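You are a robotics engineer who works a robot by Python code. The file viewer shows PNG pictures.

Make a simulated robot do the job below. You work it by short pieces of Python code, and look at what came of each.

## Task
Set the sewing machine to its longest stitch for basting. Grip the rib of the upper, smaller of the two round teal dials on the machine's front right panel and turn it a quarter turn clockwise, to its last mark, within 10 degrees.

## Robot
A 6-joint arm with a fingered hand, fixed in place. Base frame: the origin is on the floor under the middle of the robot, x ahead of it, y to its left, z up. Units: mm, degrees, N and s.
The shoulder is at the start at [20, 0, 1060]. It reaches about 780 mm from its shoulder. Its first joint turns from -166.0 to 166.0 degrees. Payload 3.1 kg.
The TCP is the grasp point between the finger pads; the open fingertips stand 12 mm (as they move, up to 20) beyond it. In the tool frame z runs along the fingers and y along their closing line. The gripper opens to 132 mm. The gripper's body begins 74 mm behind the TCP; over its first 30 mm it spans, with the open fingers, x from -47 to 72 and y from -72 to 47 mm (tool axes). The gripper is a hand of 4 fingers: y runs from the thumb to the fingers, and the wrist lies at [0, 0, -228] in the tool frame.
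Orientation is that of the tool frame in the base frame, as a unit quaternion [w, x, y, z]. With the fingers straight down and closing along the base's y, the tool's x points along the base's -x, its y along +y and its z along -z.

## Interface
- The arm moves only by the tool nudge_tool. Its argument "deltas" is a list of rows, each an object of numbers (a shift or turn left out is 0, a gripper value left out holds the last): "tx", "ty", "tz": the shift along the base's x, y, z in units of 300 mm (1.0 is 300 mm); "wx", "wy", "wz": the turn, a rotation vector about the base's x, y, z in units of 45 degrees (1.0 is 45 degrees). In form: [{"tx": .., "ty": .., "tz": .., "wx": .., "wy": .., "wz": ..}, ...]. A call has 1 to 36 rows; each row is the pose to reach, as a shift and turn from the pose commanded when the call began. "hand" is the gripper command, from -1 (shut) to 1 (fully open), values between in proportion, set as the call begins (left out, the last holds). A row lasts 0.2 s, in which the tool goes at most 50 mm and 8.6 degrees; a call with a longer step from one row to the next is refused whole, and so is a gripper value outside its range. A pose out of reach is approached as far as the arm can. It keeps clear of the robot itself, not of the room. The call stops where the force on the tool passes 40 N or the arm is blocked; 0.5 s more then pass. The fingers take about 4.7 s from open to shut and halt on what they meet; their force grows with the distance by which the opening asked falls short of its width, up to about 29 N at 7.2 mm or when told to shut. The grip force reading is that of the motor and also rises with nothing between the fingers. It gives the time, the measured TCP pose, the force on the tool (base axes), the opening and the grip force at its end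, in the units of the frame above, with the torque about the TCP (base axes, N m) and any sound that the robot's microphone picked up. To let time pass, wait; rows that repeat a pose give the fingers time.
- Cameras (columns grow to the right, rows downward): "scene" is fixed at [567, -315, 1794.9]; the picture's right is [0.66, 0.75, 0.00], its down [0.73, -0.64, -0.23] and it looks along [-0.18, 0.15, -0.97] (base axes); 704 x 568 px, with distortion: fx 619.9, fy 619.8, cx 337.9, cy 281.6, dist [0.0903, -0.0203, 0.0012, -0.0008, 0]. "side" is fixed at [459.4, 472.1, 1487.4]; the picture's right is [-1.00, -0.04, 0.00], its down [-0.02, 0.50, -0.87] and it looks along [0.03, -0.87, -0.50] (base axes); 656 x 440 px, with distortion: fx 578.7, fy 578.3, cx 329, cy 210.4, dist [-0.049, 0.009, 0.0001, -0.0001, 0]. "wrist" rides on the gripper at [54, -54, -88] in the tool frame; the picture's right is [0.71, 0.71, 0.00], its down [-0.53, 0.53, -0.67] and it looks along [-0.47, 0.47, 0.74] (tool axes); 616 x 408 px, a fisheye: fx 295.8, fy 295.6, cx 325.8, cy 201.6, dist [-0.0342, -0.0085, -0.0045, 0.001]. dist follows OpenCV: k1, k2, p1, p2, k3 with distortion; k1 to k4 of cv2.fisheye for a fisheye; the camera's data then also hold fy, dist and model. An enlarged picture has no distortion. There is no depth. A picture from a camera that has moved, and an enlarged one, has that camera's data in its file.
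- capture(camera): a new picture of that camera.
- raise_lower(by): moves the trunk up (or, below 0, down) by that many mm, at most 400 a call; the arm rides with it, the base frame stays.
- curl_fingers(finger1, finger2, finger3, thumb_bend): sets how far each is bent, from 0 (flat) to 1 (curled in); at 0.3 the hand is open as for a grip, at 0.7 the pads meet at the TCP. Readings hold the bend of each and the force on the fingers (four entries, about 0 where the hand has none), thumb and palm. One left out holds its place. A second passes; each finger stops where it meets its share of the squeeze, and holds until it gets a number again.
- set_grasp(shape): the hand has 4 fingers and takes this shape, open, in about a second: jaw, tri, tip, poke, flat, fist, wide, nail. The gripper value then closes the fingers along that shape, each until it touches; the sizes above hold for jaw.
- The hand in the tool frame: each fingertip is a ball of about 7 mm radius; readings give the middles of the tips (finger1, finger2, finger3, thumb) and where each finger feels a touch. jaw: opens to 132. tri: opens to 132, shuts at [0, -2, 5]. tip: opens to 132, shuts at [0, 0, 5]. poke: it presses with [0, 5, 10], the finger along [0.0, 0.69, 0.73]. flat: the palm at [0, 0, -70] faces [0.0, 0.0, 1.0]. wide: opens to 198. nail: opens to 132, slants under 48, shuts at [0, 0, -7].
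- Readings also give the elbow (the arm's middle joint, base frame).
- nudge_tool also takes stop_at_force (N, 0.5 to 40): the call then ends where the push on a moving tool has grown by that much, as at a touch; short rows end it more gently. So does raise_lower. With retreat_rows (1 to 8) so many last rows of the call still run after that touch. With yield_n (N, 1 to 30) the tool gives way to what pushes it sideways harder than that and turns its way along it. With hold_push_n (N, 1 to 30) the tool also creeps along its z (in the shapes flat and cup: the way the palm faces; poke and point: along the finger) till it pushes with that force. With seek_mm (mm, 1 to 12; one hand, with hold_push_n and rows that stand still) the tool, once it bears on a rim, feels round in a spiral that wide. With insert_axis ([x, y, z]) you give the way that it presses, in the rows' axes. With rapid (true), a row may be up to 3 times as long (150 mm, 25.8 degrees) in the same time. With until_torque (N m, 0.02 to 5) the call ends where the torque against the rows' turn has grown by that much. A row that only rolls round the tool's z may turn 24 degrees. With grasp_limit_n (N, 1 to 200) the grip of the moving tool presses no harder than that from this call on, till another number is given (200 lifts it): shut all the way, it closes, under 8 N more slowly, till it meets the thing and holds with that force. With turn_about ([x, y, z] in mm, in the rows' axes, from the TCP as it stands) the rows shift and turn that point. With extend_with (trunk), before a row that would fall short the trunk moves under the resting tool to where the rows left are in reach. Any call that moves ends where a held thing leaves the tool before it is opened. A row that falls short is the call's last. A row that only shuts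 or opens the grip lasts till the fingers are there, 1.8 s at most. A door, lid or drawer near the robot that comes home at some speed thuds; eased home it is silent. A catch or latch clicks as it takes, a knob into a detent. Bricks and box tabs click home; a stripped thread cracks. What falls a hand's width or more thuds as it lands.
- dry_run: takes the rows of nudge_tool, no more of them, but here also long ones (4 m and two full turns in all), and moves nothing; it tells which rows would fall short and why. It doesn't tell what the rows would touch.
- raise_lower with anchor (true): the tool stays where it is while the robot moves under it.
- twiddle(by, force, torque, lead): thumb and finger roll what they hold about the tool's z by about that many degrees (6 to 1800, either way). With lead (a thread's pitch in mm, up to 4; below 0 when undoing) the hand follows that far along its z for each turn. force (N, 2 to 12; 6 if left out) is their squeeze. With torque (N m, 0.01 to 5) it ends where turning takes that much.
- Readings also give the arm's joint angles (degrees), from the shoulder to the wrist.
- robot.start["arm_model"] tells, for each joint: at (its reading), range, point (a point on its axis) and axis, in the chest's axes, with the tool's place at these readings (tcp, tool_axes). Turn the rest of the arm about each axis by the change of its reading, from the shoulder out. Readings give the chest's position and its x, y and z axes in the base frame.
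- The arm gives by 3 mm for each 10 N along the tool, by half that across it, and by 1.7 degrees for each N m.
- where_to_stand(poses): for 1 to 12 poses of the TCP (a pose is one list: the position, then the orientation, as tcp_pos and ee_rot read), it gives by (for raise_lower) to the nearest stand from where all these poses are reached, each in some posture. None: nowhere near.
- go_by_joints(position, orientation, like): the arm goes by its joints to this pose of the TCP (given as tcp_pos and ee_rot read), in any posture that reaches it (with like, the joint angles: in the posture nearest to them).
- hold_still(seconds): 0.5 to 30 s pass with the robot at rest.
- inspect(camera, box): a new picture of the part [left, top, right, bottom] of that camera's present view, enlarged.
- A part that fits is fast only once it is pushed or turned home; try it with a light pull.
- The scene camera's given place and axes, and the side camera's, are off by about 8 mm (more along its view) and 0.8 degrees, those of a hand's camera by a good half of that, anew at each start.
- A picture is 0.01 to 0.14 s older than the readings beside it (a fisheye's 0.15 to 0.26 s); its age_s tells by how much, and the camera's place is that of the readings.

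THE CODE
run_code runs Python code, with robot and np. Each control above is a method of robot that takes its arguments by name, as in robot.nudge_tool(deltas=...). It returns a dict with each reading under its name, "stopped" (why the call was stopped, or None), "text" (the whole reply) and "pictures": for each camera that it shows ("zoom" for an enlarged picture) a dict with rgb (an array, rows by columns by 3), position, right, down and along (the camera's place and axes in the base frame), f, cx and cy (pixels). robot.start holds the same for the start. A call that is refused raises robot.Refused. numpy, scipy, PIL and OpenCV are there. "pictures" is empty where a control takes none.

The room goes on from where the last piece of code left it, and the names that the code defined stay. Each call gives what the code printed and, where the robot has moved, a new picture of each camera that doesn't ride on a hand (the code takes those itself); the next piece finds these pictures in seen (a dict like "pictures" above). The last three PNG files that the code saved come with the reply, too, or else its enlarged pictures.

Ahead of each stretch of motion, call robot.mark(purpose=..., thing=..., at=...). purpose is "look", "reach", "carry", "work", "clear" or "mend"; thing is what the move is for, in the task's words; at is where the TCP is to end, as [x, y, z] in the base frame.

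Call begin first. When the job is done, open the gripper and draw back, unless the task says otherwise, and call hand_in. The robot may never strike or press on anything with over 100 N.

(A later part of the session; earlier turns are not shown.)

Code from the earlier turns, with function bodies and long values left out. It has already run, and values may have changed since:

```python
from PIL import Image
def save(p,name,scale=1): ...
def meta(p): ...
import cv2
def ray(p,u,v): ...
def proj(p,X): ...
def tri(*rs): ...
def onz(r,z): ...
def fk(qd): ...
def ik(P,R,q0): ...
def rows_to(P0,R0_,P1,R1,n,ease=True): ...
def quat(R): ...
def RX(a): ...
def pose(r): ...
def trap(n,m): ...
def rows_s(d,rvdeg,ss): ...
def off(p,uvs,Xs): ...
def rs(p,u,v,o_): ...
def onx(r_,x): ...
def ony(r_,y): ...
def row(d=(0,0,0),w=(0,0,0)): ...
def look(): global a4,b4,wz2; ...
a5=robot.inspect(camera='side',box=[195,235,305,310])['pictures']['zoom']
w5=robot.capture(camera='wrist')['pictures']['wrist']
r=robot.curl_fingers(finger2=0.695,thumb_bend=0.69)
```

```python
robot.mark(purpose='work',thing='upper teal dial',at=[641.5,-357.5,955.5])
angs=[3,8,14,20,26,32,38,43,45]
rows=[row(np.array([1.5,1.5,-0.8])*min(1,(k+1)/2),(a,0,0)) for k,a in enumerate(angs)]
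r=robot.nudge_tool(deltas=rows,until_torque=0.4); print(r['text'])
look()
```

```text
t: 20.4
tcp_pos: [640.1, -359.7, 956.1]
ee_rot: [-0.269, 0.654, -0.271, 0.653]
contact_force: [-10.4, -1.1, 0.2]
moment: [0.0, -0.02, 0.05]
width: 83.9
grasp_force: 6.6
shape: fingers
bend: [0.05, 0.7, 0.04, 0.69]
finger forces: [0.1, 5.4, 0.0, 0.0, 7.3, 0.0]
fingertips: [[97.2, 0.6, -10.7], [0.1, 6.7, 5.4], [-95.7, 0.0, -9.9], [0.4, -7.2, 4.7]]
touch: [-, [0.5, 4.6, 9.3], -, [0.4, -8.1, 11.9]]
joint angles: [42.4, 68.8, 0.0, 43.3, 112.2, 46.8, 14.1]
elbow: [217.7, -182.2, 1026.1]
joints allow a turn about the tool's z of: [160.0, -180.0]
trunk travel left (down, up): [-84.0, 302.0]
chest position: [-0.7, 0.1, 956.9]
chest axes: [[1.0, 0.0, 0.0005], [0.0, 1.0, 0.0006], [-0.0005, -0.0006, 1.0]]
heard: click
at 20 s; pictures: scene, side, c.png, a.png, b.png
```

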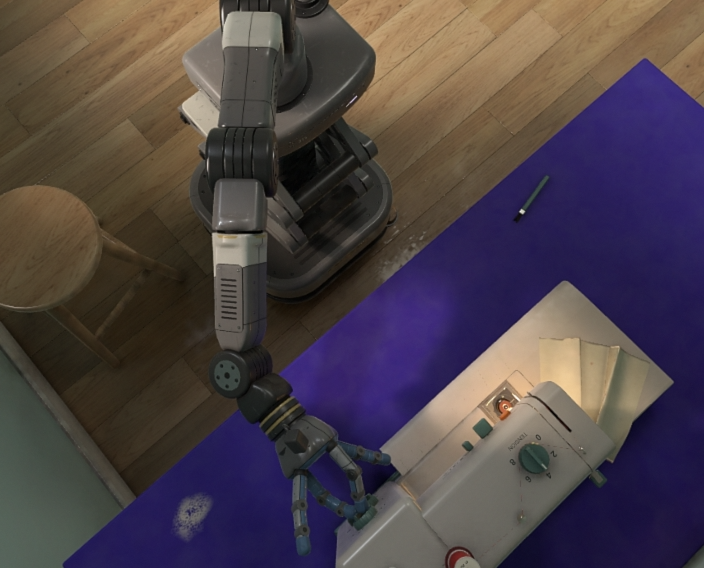

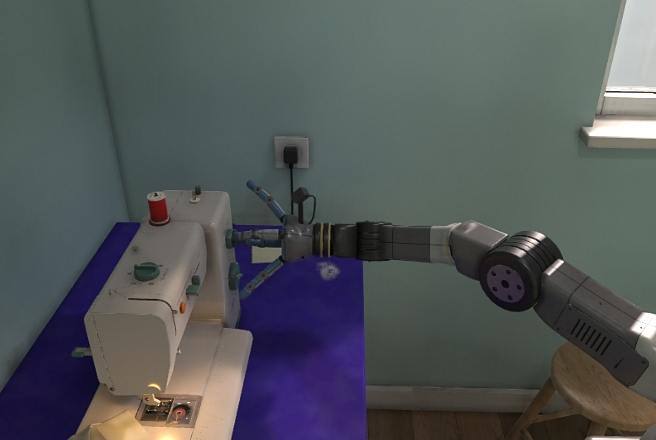

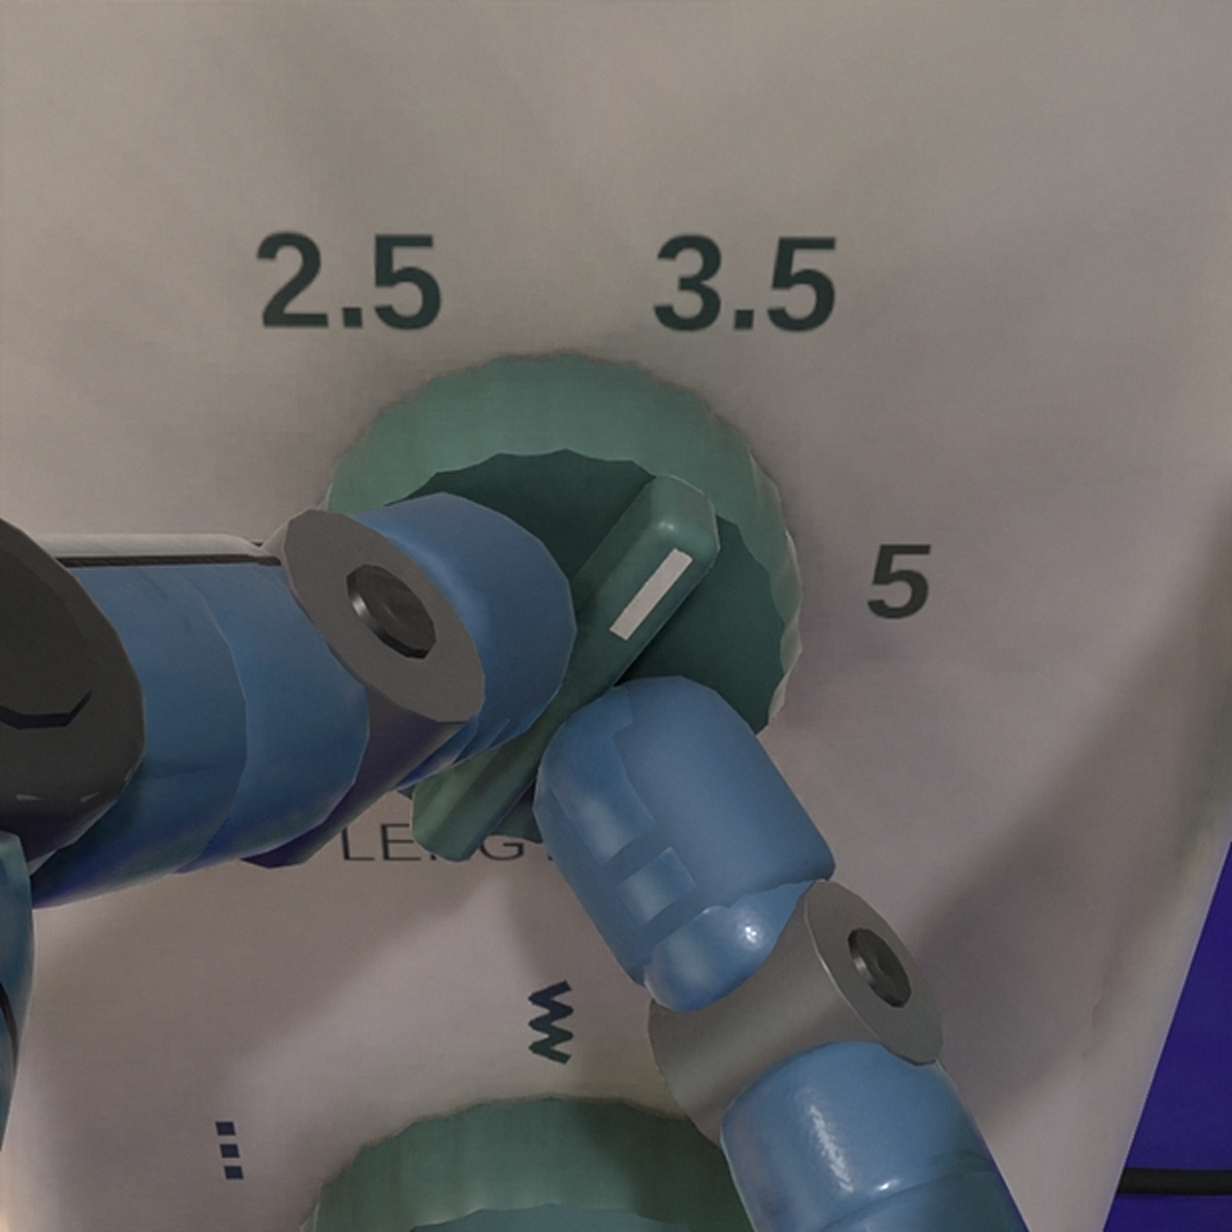

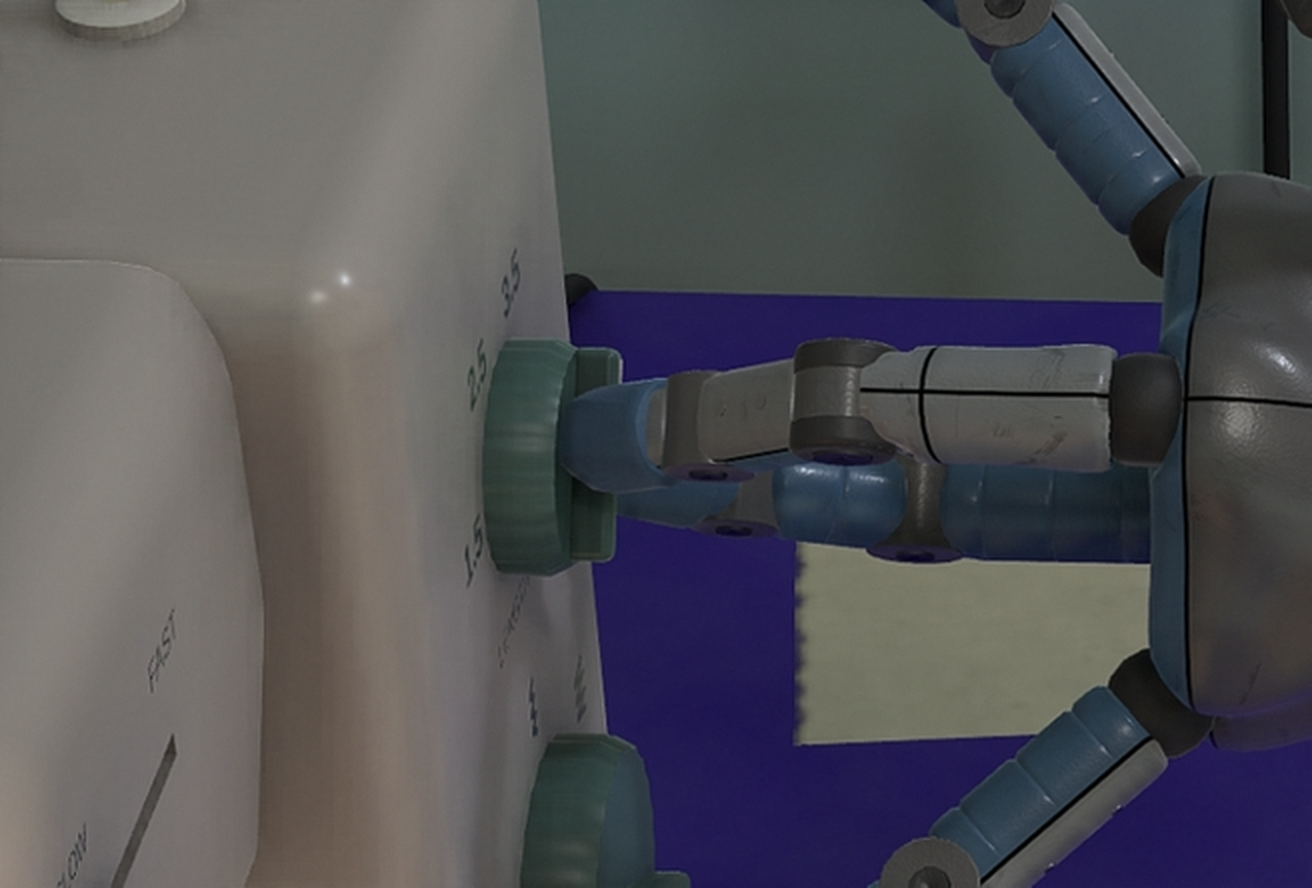

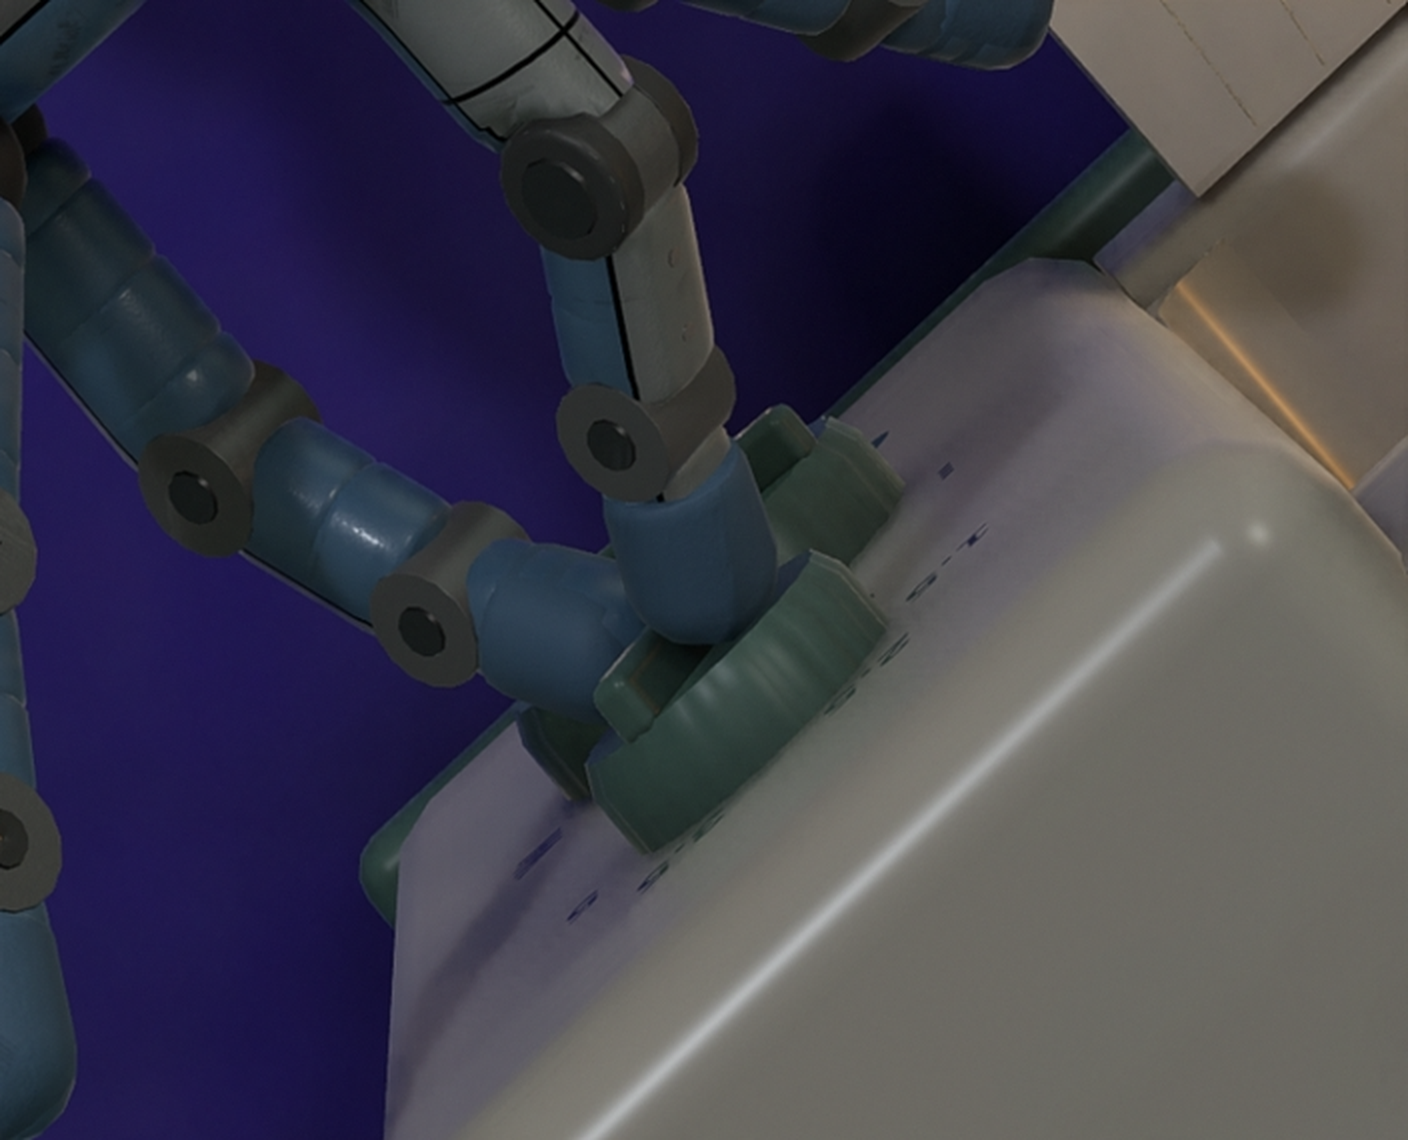

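```python
def ang(p,outer,inner):
    a=onx(rs(p,*outer,0),645.5); b=onx(rs(p,*inner,0),645.5); d=a-b
    return round(float(np.degrees(np.arctan2(-d[1],d[2]))),1)
print('dial now',ang(wz2,(683,553),(619,634)))
robot.mark(purpose='work',thing='upper teal dial',at=[640.5,-358.5,955.8])
angs=[3,8,14,20,26,32,38,44,49,53,56]
rows=[row((0,0.3,0),(a,0,0)) for a in angs]
r=robot.nudge_tool(deltas=rows,until_torque=0.3); print(r['text'])
look()
```

```text
dial now 33.3
t: 23.0
tcp_pos: [640.4, -356.4, 954.2]
ee_rot: [0.544, -0.449, 0.548, -0.451]
contact_force: [-6.9, -3.3, -0.1]
moment: [0.01, -0.04, -0.05]
width: 83.8
grasp_force: 3.9
shape: fingers
bend: [0.05, 0.69, 0.04, 0.68]
finger forces: [0.0, 2.2, 0.0, 0.0, 5.4, 0.0]
fingertips: [[97.2, 0.6, -10.7], [0.4, 8.8, 4.9], [-95.7, 0.0, -9.9], [0.4, -7.2, 4.7]]
touch: [-, [-1.6, 6.8, 10.0], -, [0.5, -7.9, 10.9]]
joint angles: [42.1, 68.1, 0.0, 44.8, 113.4, 46.7, 68.7]
elbow: [219.9, -176.4, 1031.5]
joints allow a turn about the tool's z of: [100.0, -240.0]
trunk travel left (down, up): [-84.0, 302.0]
chest position: [-0.2, 0.0, 956.9]
chest axes: [[1.0, 0.0, 0.0], [0.0, 1.0, 0.0007], [0.0, -0.0007, 1.0]]
at 23 s; pictures: scene, side, c.png, a.png, b.png
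```

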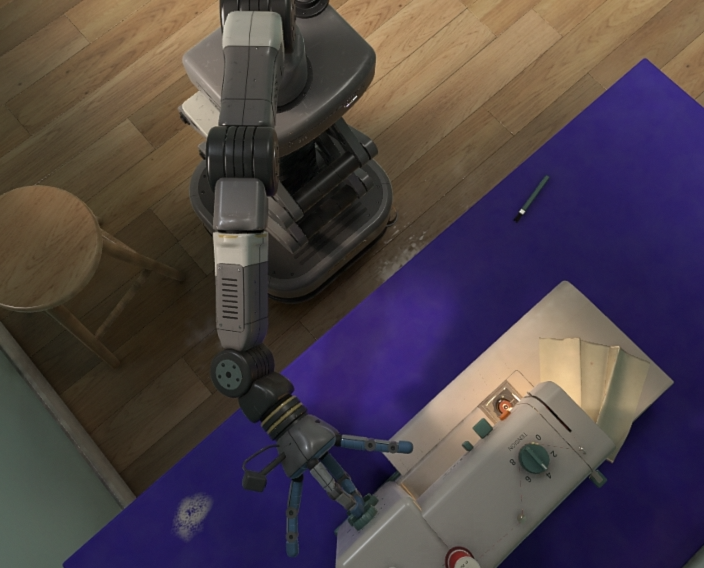

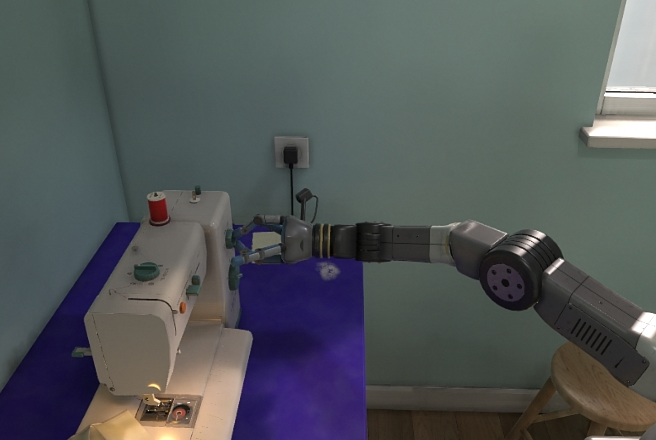

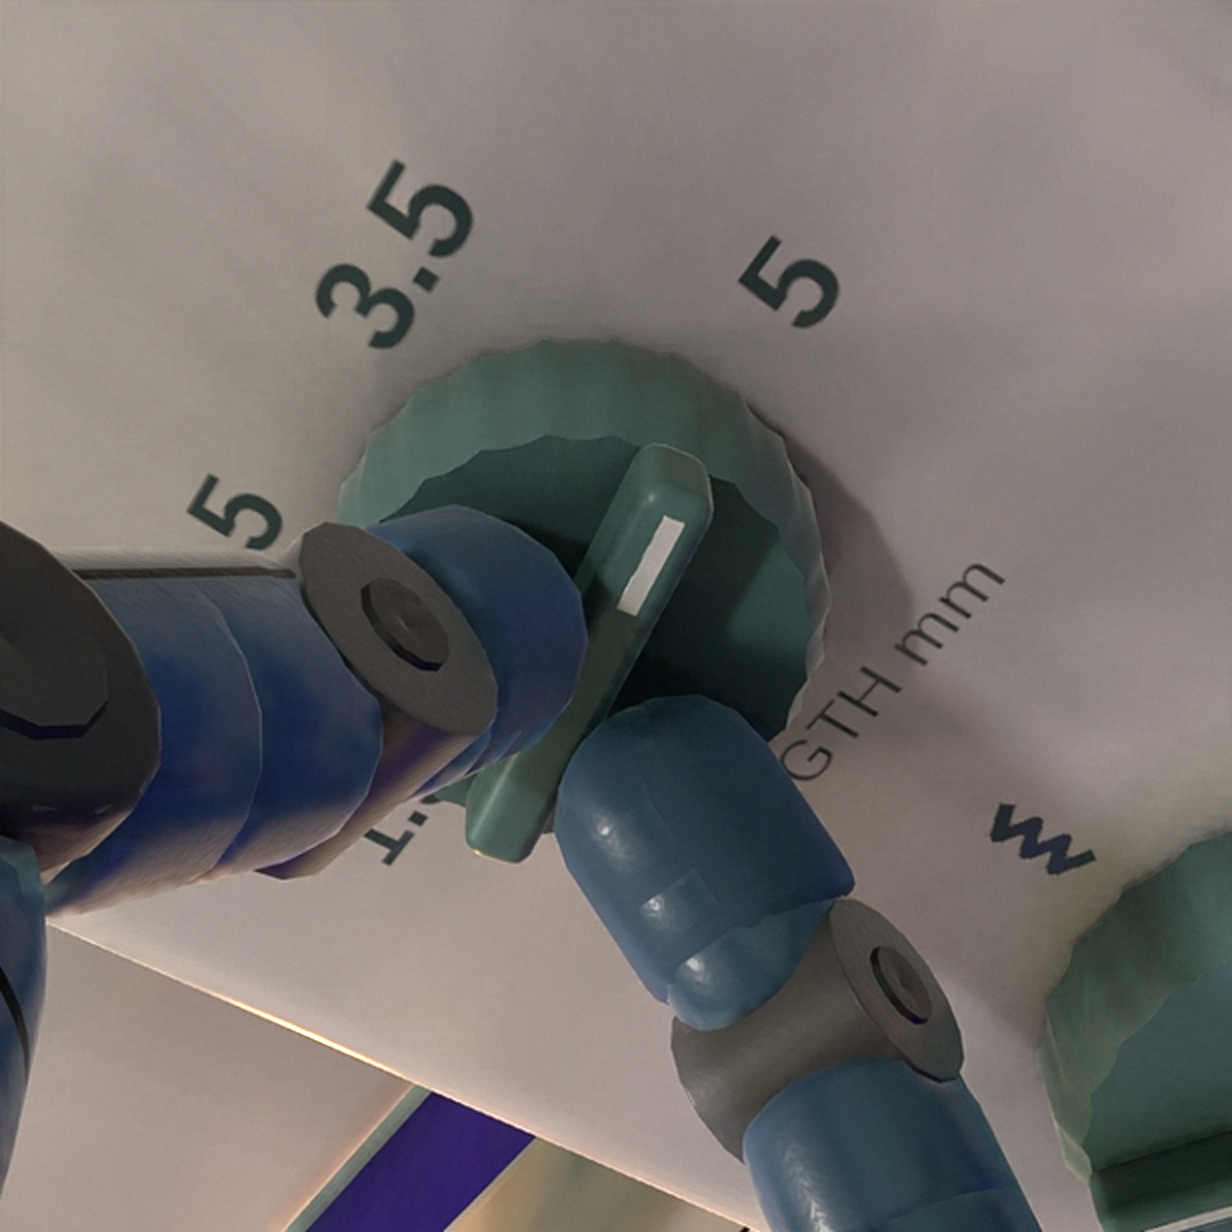

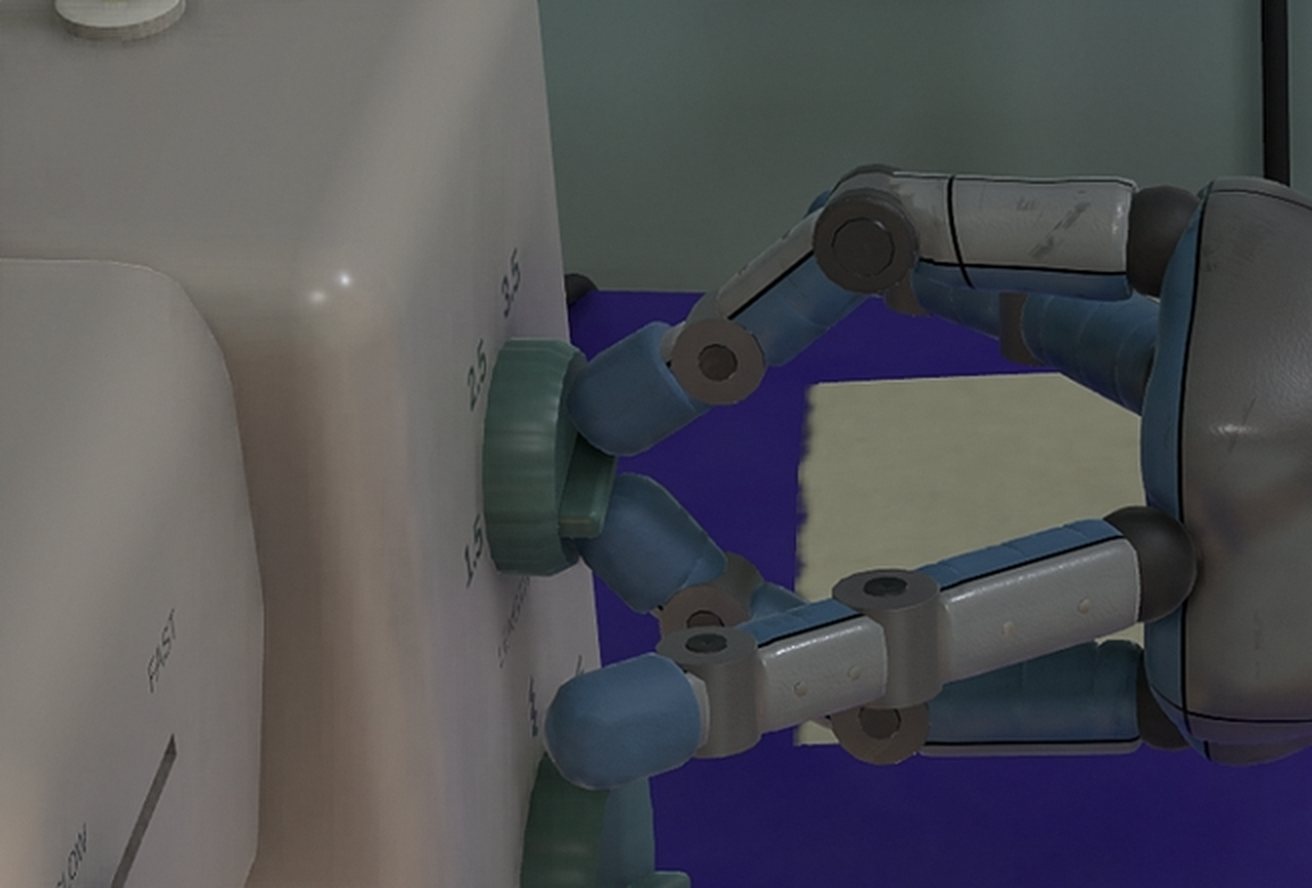

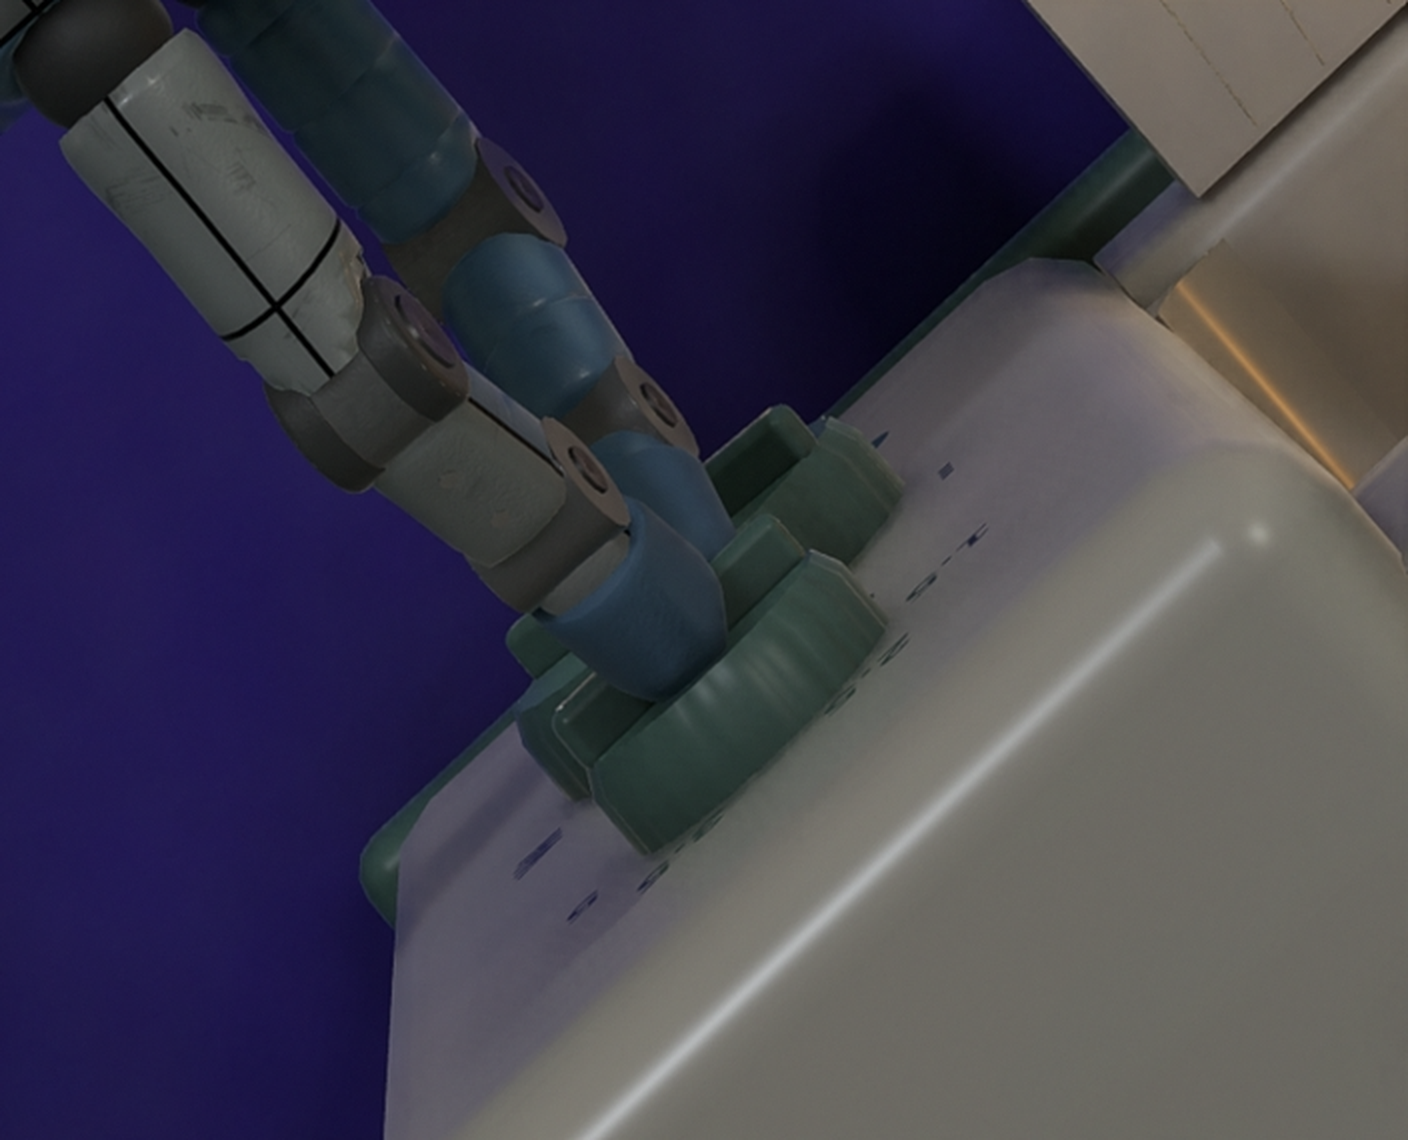

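```python
now=ang(wz2,(675,519),(626,612)); print('dial now',now)
rest=(90-now)*1.2+1
robot.mark(purpose='work',thing='upper teal dial',at=[640.7,-357,955])
rows=[row((0.5,-0.3,0.2),(rest*s,0,0)) for s in (.25,.55,.82,1)]
r=robot.nudge_tool(deltas=rows,until_torque=0.3); print(r['text'])
look()
```

```text
dial now 79.6
t: 24.1
tcp_pos: [640.1, -356.5, 956.9]
ee_rot: [0.593, -0.386, 0.595, -0.381]
contact_force: [-11.4, 1.1, 0.5]
moment: [-0.03, 0.03, 0.01]
width: 83.9
grasp_force: 8.1
shape: fingers
bend: [0.05, 0.69, 0.04, 0.7]
finger forces: [0.0, 8.0, 0.0, 0.0, 7.6, 0.0]
fingertips: [[97.2, 0.6, -10.7], [0.4, 8.8, 4.9], [-95.7, 0.0, -9.9], [-0.7, -7.6, 5.9]]
touch: [-, [-1.2, 5.4, 9.5], -, [1.5, -6.4, 10.9]]
joint angles: [42.4, 68.5, 0.0, 43.8, 112.2, 46.9, 83.4]
elbow: [218.8, -180.5, 1027.0]
joints allow a turn about the tool's z of: [90.0, -250.0]
trunk travel left (down, up): [-84.0, 302.0]
chest position: [-0.7, 0.3, 956.9]
chest axes: [[1.0, -0.0001, 0.0005], [0.0001, 1.0, 0.0004], [-0.0005, -0.0004, 1.0]]
heard: click
at 24 s; pictures: scene, side, c.png, a.png, b.png
```

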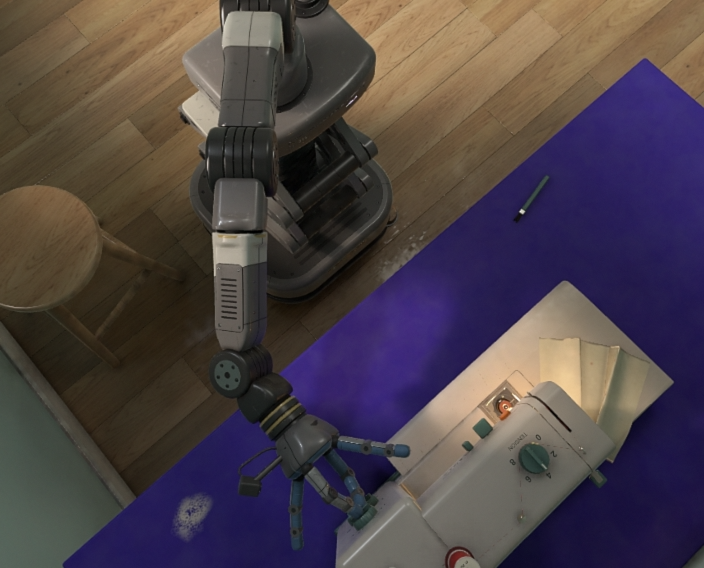

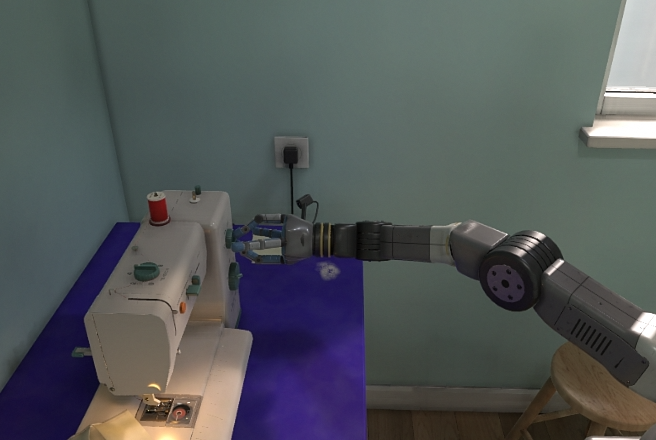

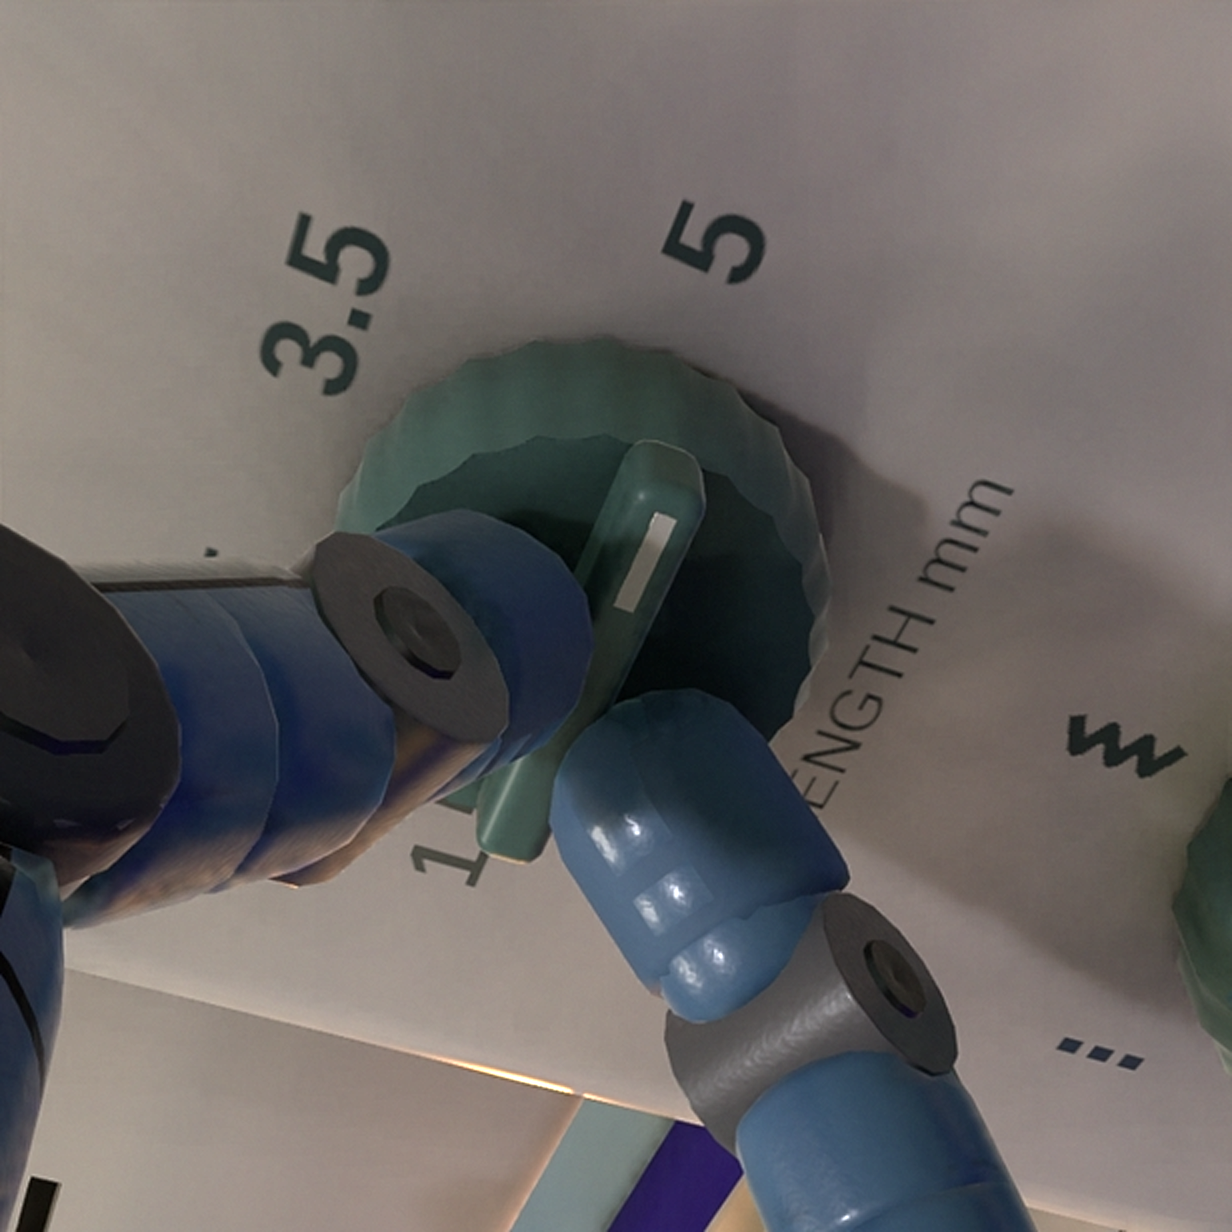

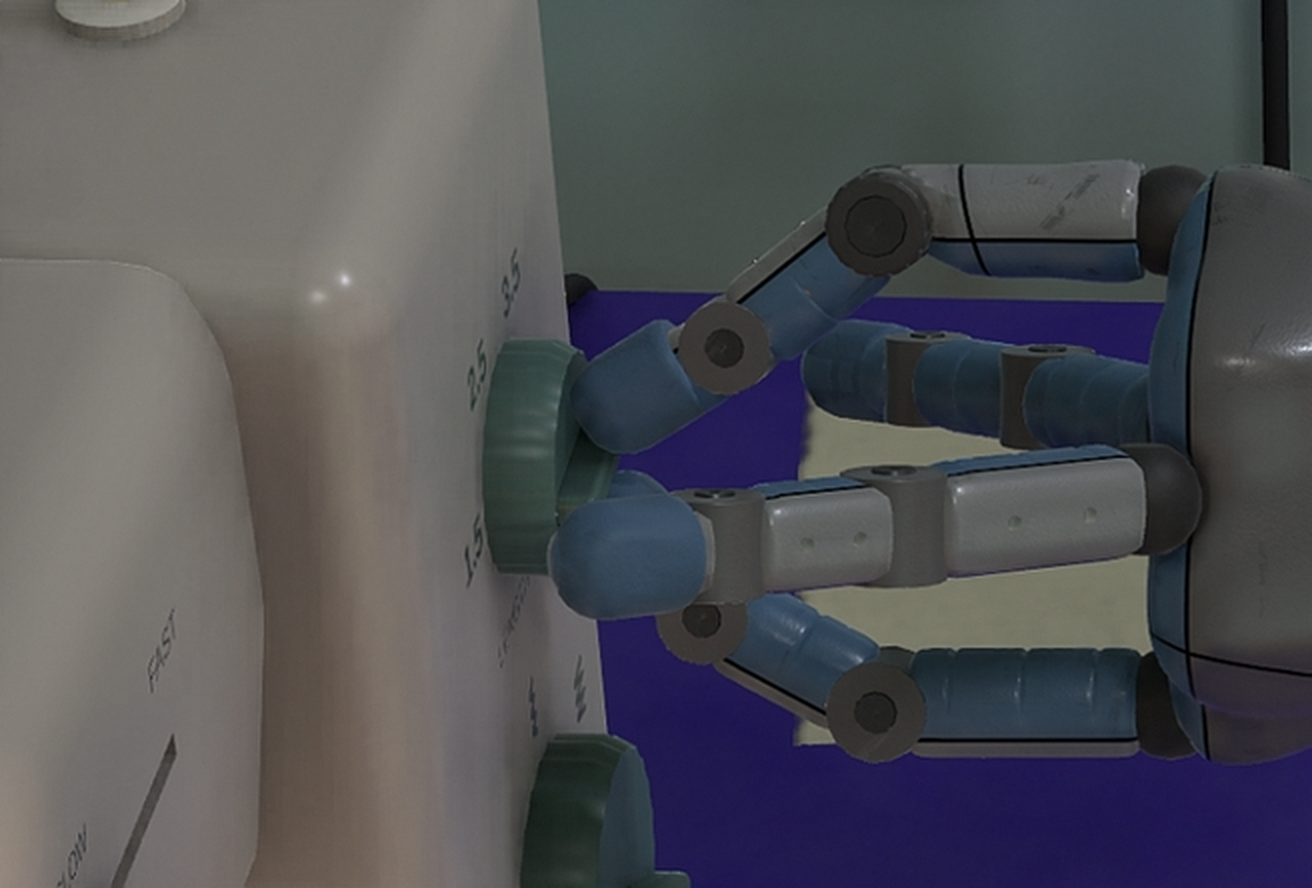

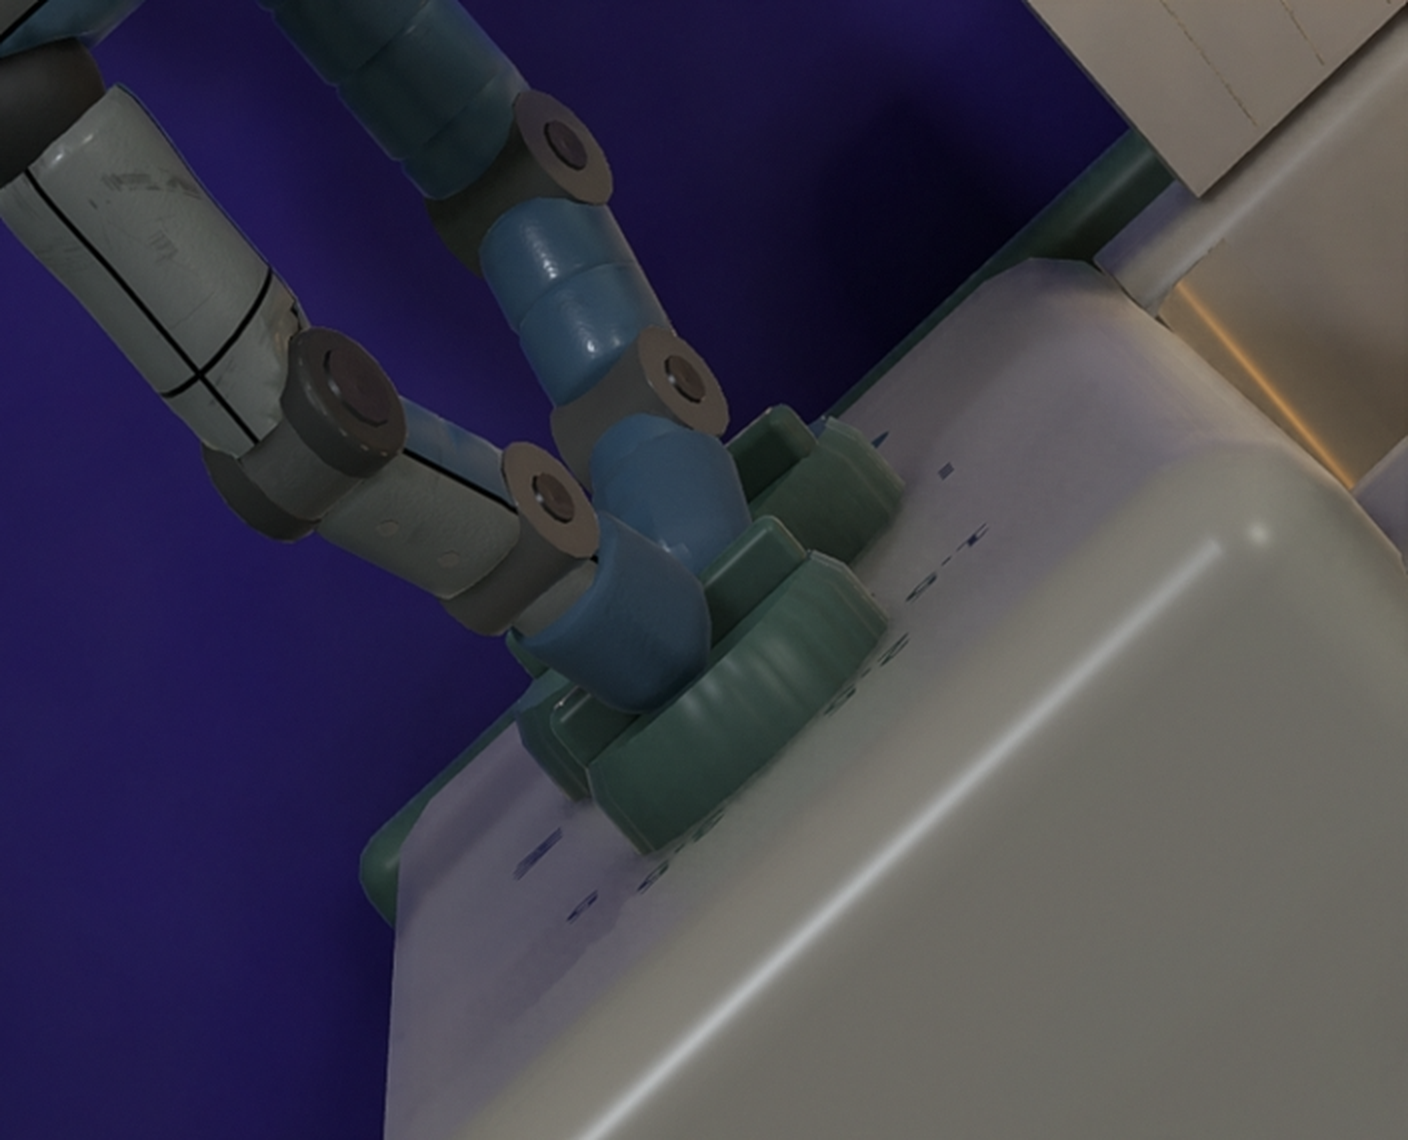

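```python
print('dial now',ang(wz2,(666,514),(623,609)))
robot.mark(purpose='clear',thing='upper teal dial',at=[540,-357,956])
r=robot.curl_fingers(finger2=0.655,thumb_bend=0.655); print(r['text'])
rows=[row((-x,0,0)) for x in (5,14,28,45,62,78,91,99,102)]
r=robot.nudge_tool(deltas=rows,hand=1); print(r['text'])
wz3=robot.inspect(camera='wrist',box=[250,15,390,155])['pictures']['zoom']
Image.fromarray(np.clip(cv2.resize(wz3['rgb'],None,fx=2,fy=2,interpolation=cv2.INTER_CUBIC)*1.4,0,255).astype(np.uint8)).save('c.png')
a6=robot.inspect(camera='side',box=[195,210,275,310])['pictures']['zoom']; save(a6,'a.png')
b6=robot.inspect(camera='scene',box=[325,465,425,555])['pictures']['zoom']; save(b6,'b.png')
```

```text
dial now 89.9
t: 25.1
tcp_pos: [642.7, -356.2, 955.3]
ee_rot: [0.593, -0.385, 0.596, -0.381]
contact_force: [-5.8, 0.0, 0.8]
mean force: [-8.27, 0.29, 0.16]
moment: [-0.02, 0.0, 0.01]
width: 83.9
grasp_force: 3.9
shape: fingers
bend: [0.05, 0.7, 0.04, 0.65]
finger forces: [0.1, 5.6, 0.1, 0.1, 1.8, 0.1]
fingertips: [[97.2, 0.6, -10.7], [-0.1, 7.7, 3.3], [-95.7, 0.0, -9.9], [0.1, -10.8, 3.1]]
touch: [-, [-1.3, 6.4, 9.3], -, [0.3, -10.9, 10.9]]
joint angles: [42.2, 68.8, 0.0, 43.3, 112.0, 46.7, 83.6]
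elbow: [218.8, -180.5, 1027.7]
trunk travel left (down, up): [-84.0, 302.0]
chest position: [0.6, -0.7, 959.1]
chest axes: [[1.0, 0.0001, -0.0005], [-0.0001, 1.0, 0.0004], [0.0005, -0.0004, 1.0]]
t: 27.4
tcp_pos: [543.4, -355.0, 954.6]
ee_rot: [0.594, -0.385, 0.595, -0.381]
contact_force: [-0.1, 0.9, 0.0]
moment: [0.0, 0.01, 0.01]
width: 131.9
grasp_force: 0.0
shape: tip
bend: [0.05, 0.3, 0.06, 0.3]
finger forces: [0.1, 0.0, 0.0, 0.0, 0.0, 0.1]
fingertips: [[96.2, -0.2, -8.5], [-0.3, 73.2, 5.3], [-95.0, -0.1, -8.0], [-0.2, -73.1, 5.1]]
joint angles: [50.3, 50.8, 0.0, 80.1, 118.3, 61.1, 66.1]
elbow: [168.7, -178.4, 1105.4]
joints allow a turn about the tool's z of: [100.0, -230.0]
trunk travel left (down, up): [-84.0, 302.0]
chest position: [1.1, -0.6, 959.1]
chest axes: [[1.0, 0.0, -0.001], [0.0, 1.0, 0.0003], [0.001, -0.0003, 1.0]]
at 27 s; pictures: scene, side, c.png, a.png, b.png
```

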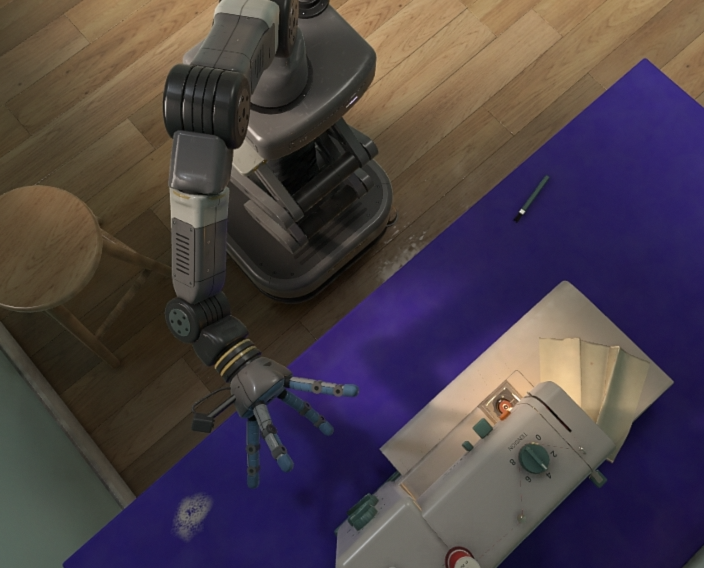

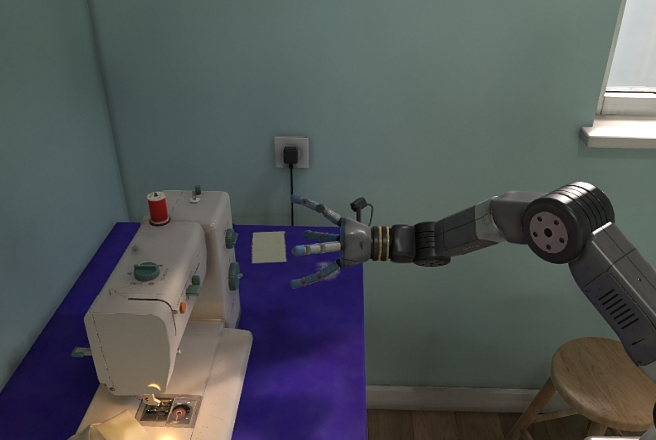

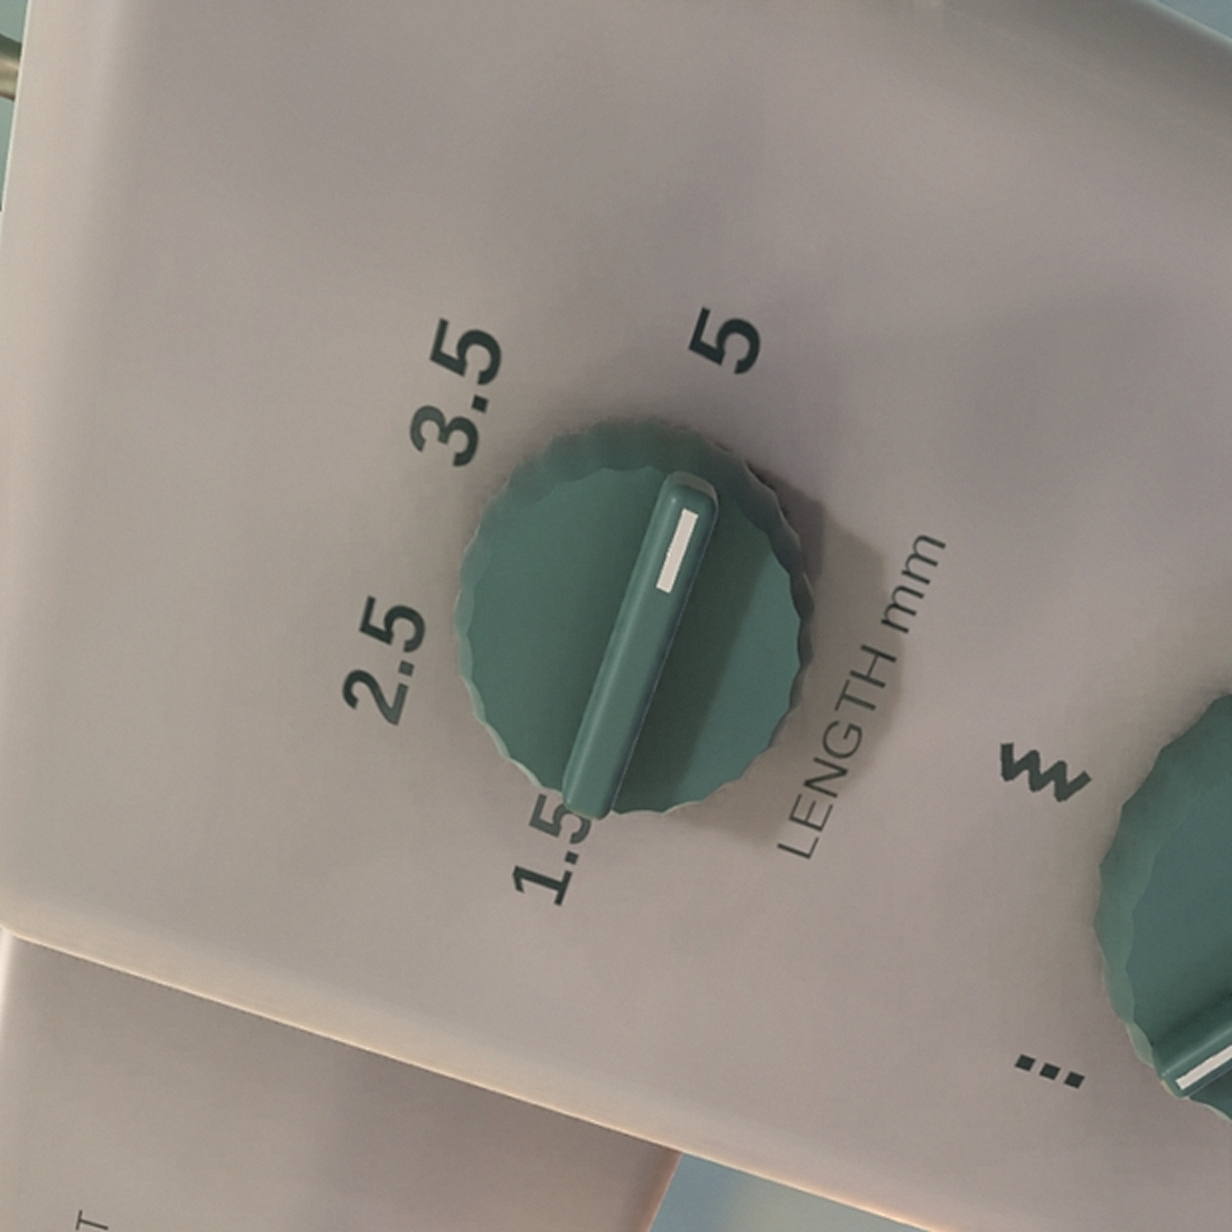

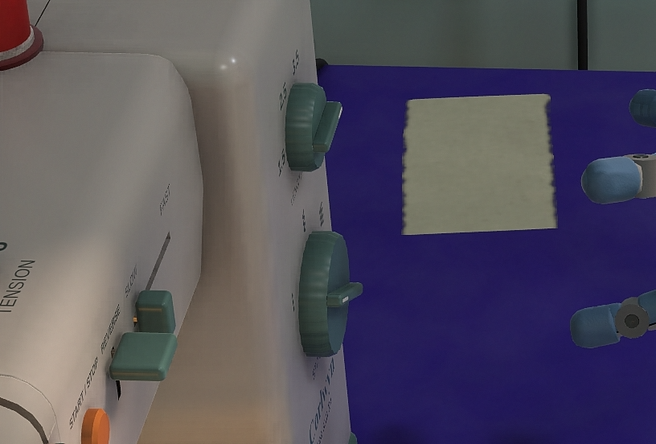

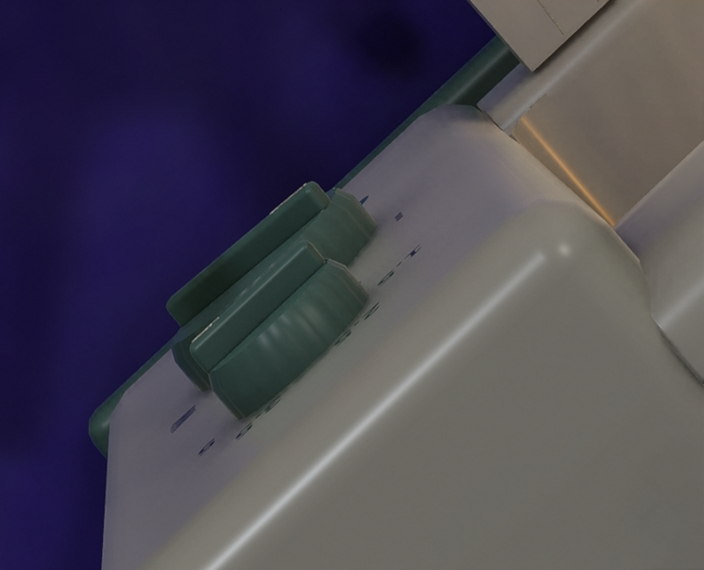

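```python
print('pointer',ang(wz3,(690,511),(664,591)),'line 1.5 to 5',ang(wz3,(727,341),(552,848)))
```

```text
pointer 88.4 line 1.5 to 5 89.9
at 27 s; pictures: none, as the robot has not moved
```

Request:
hand_in()

```text
Handed in.
```

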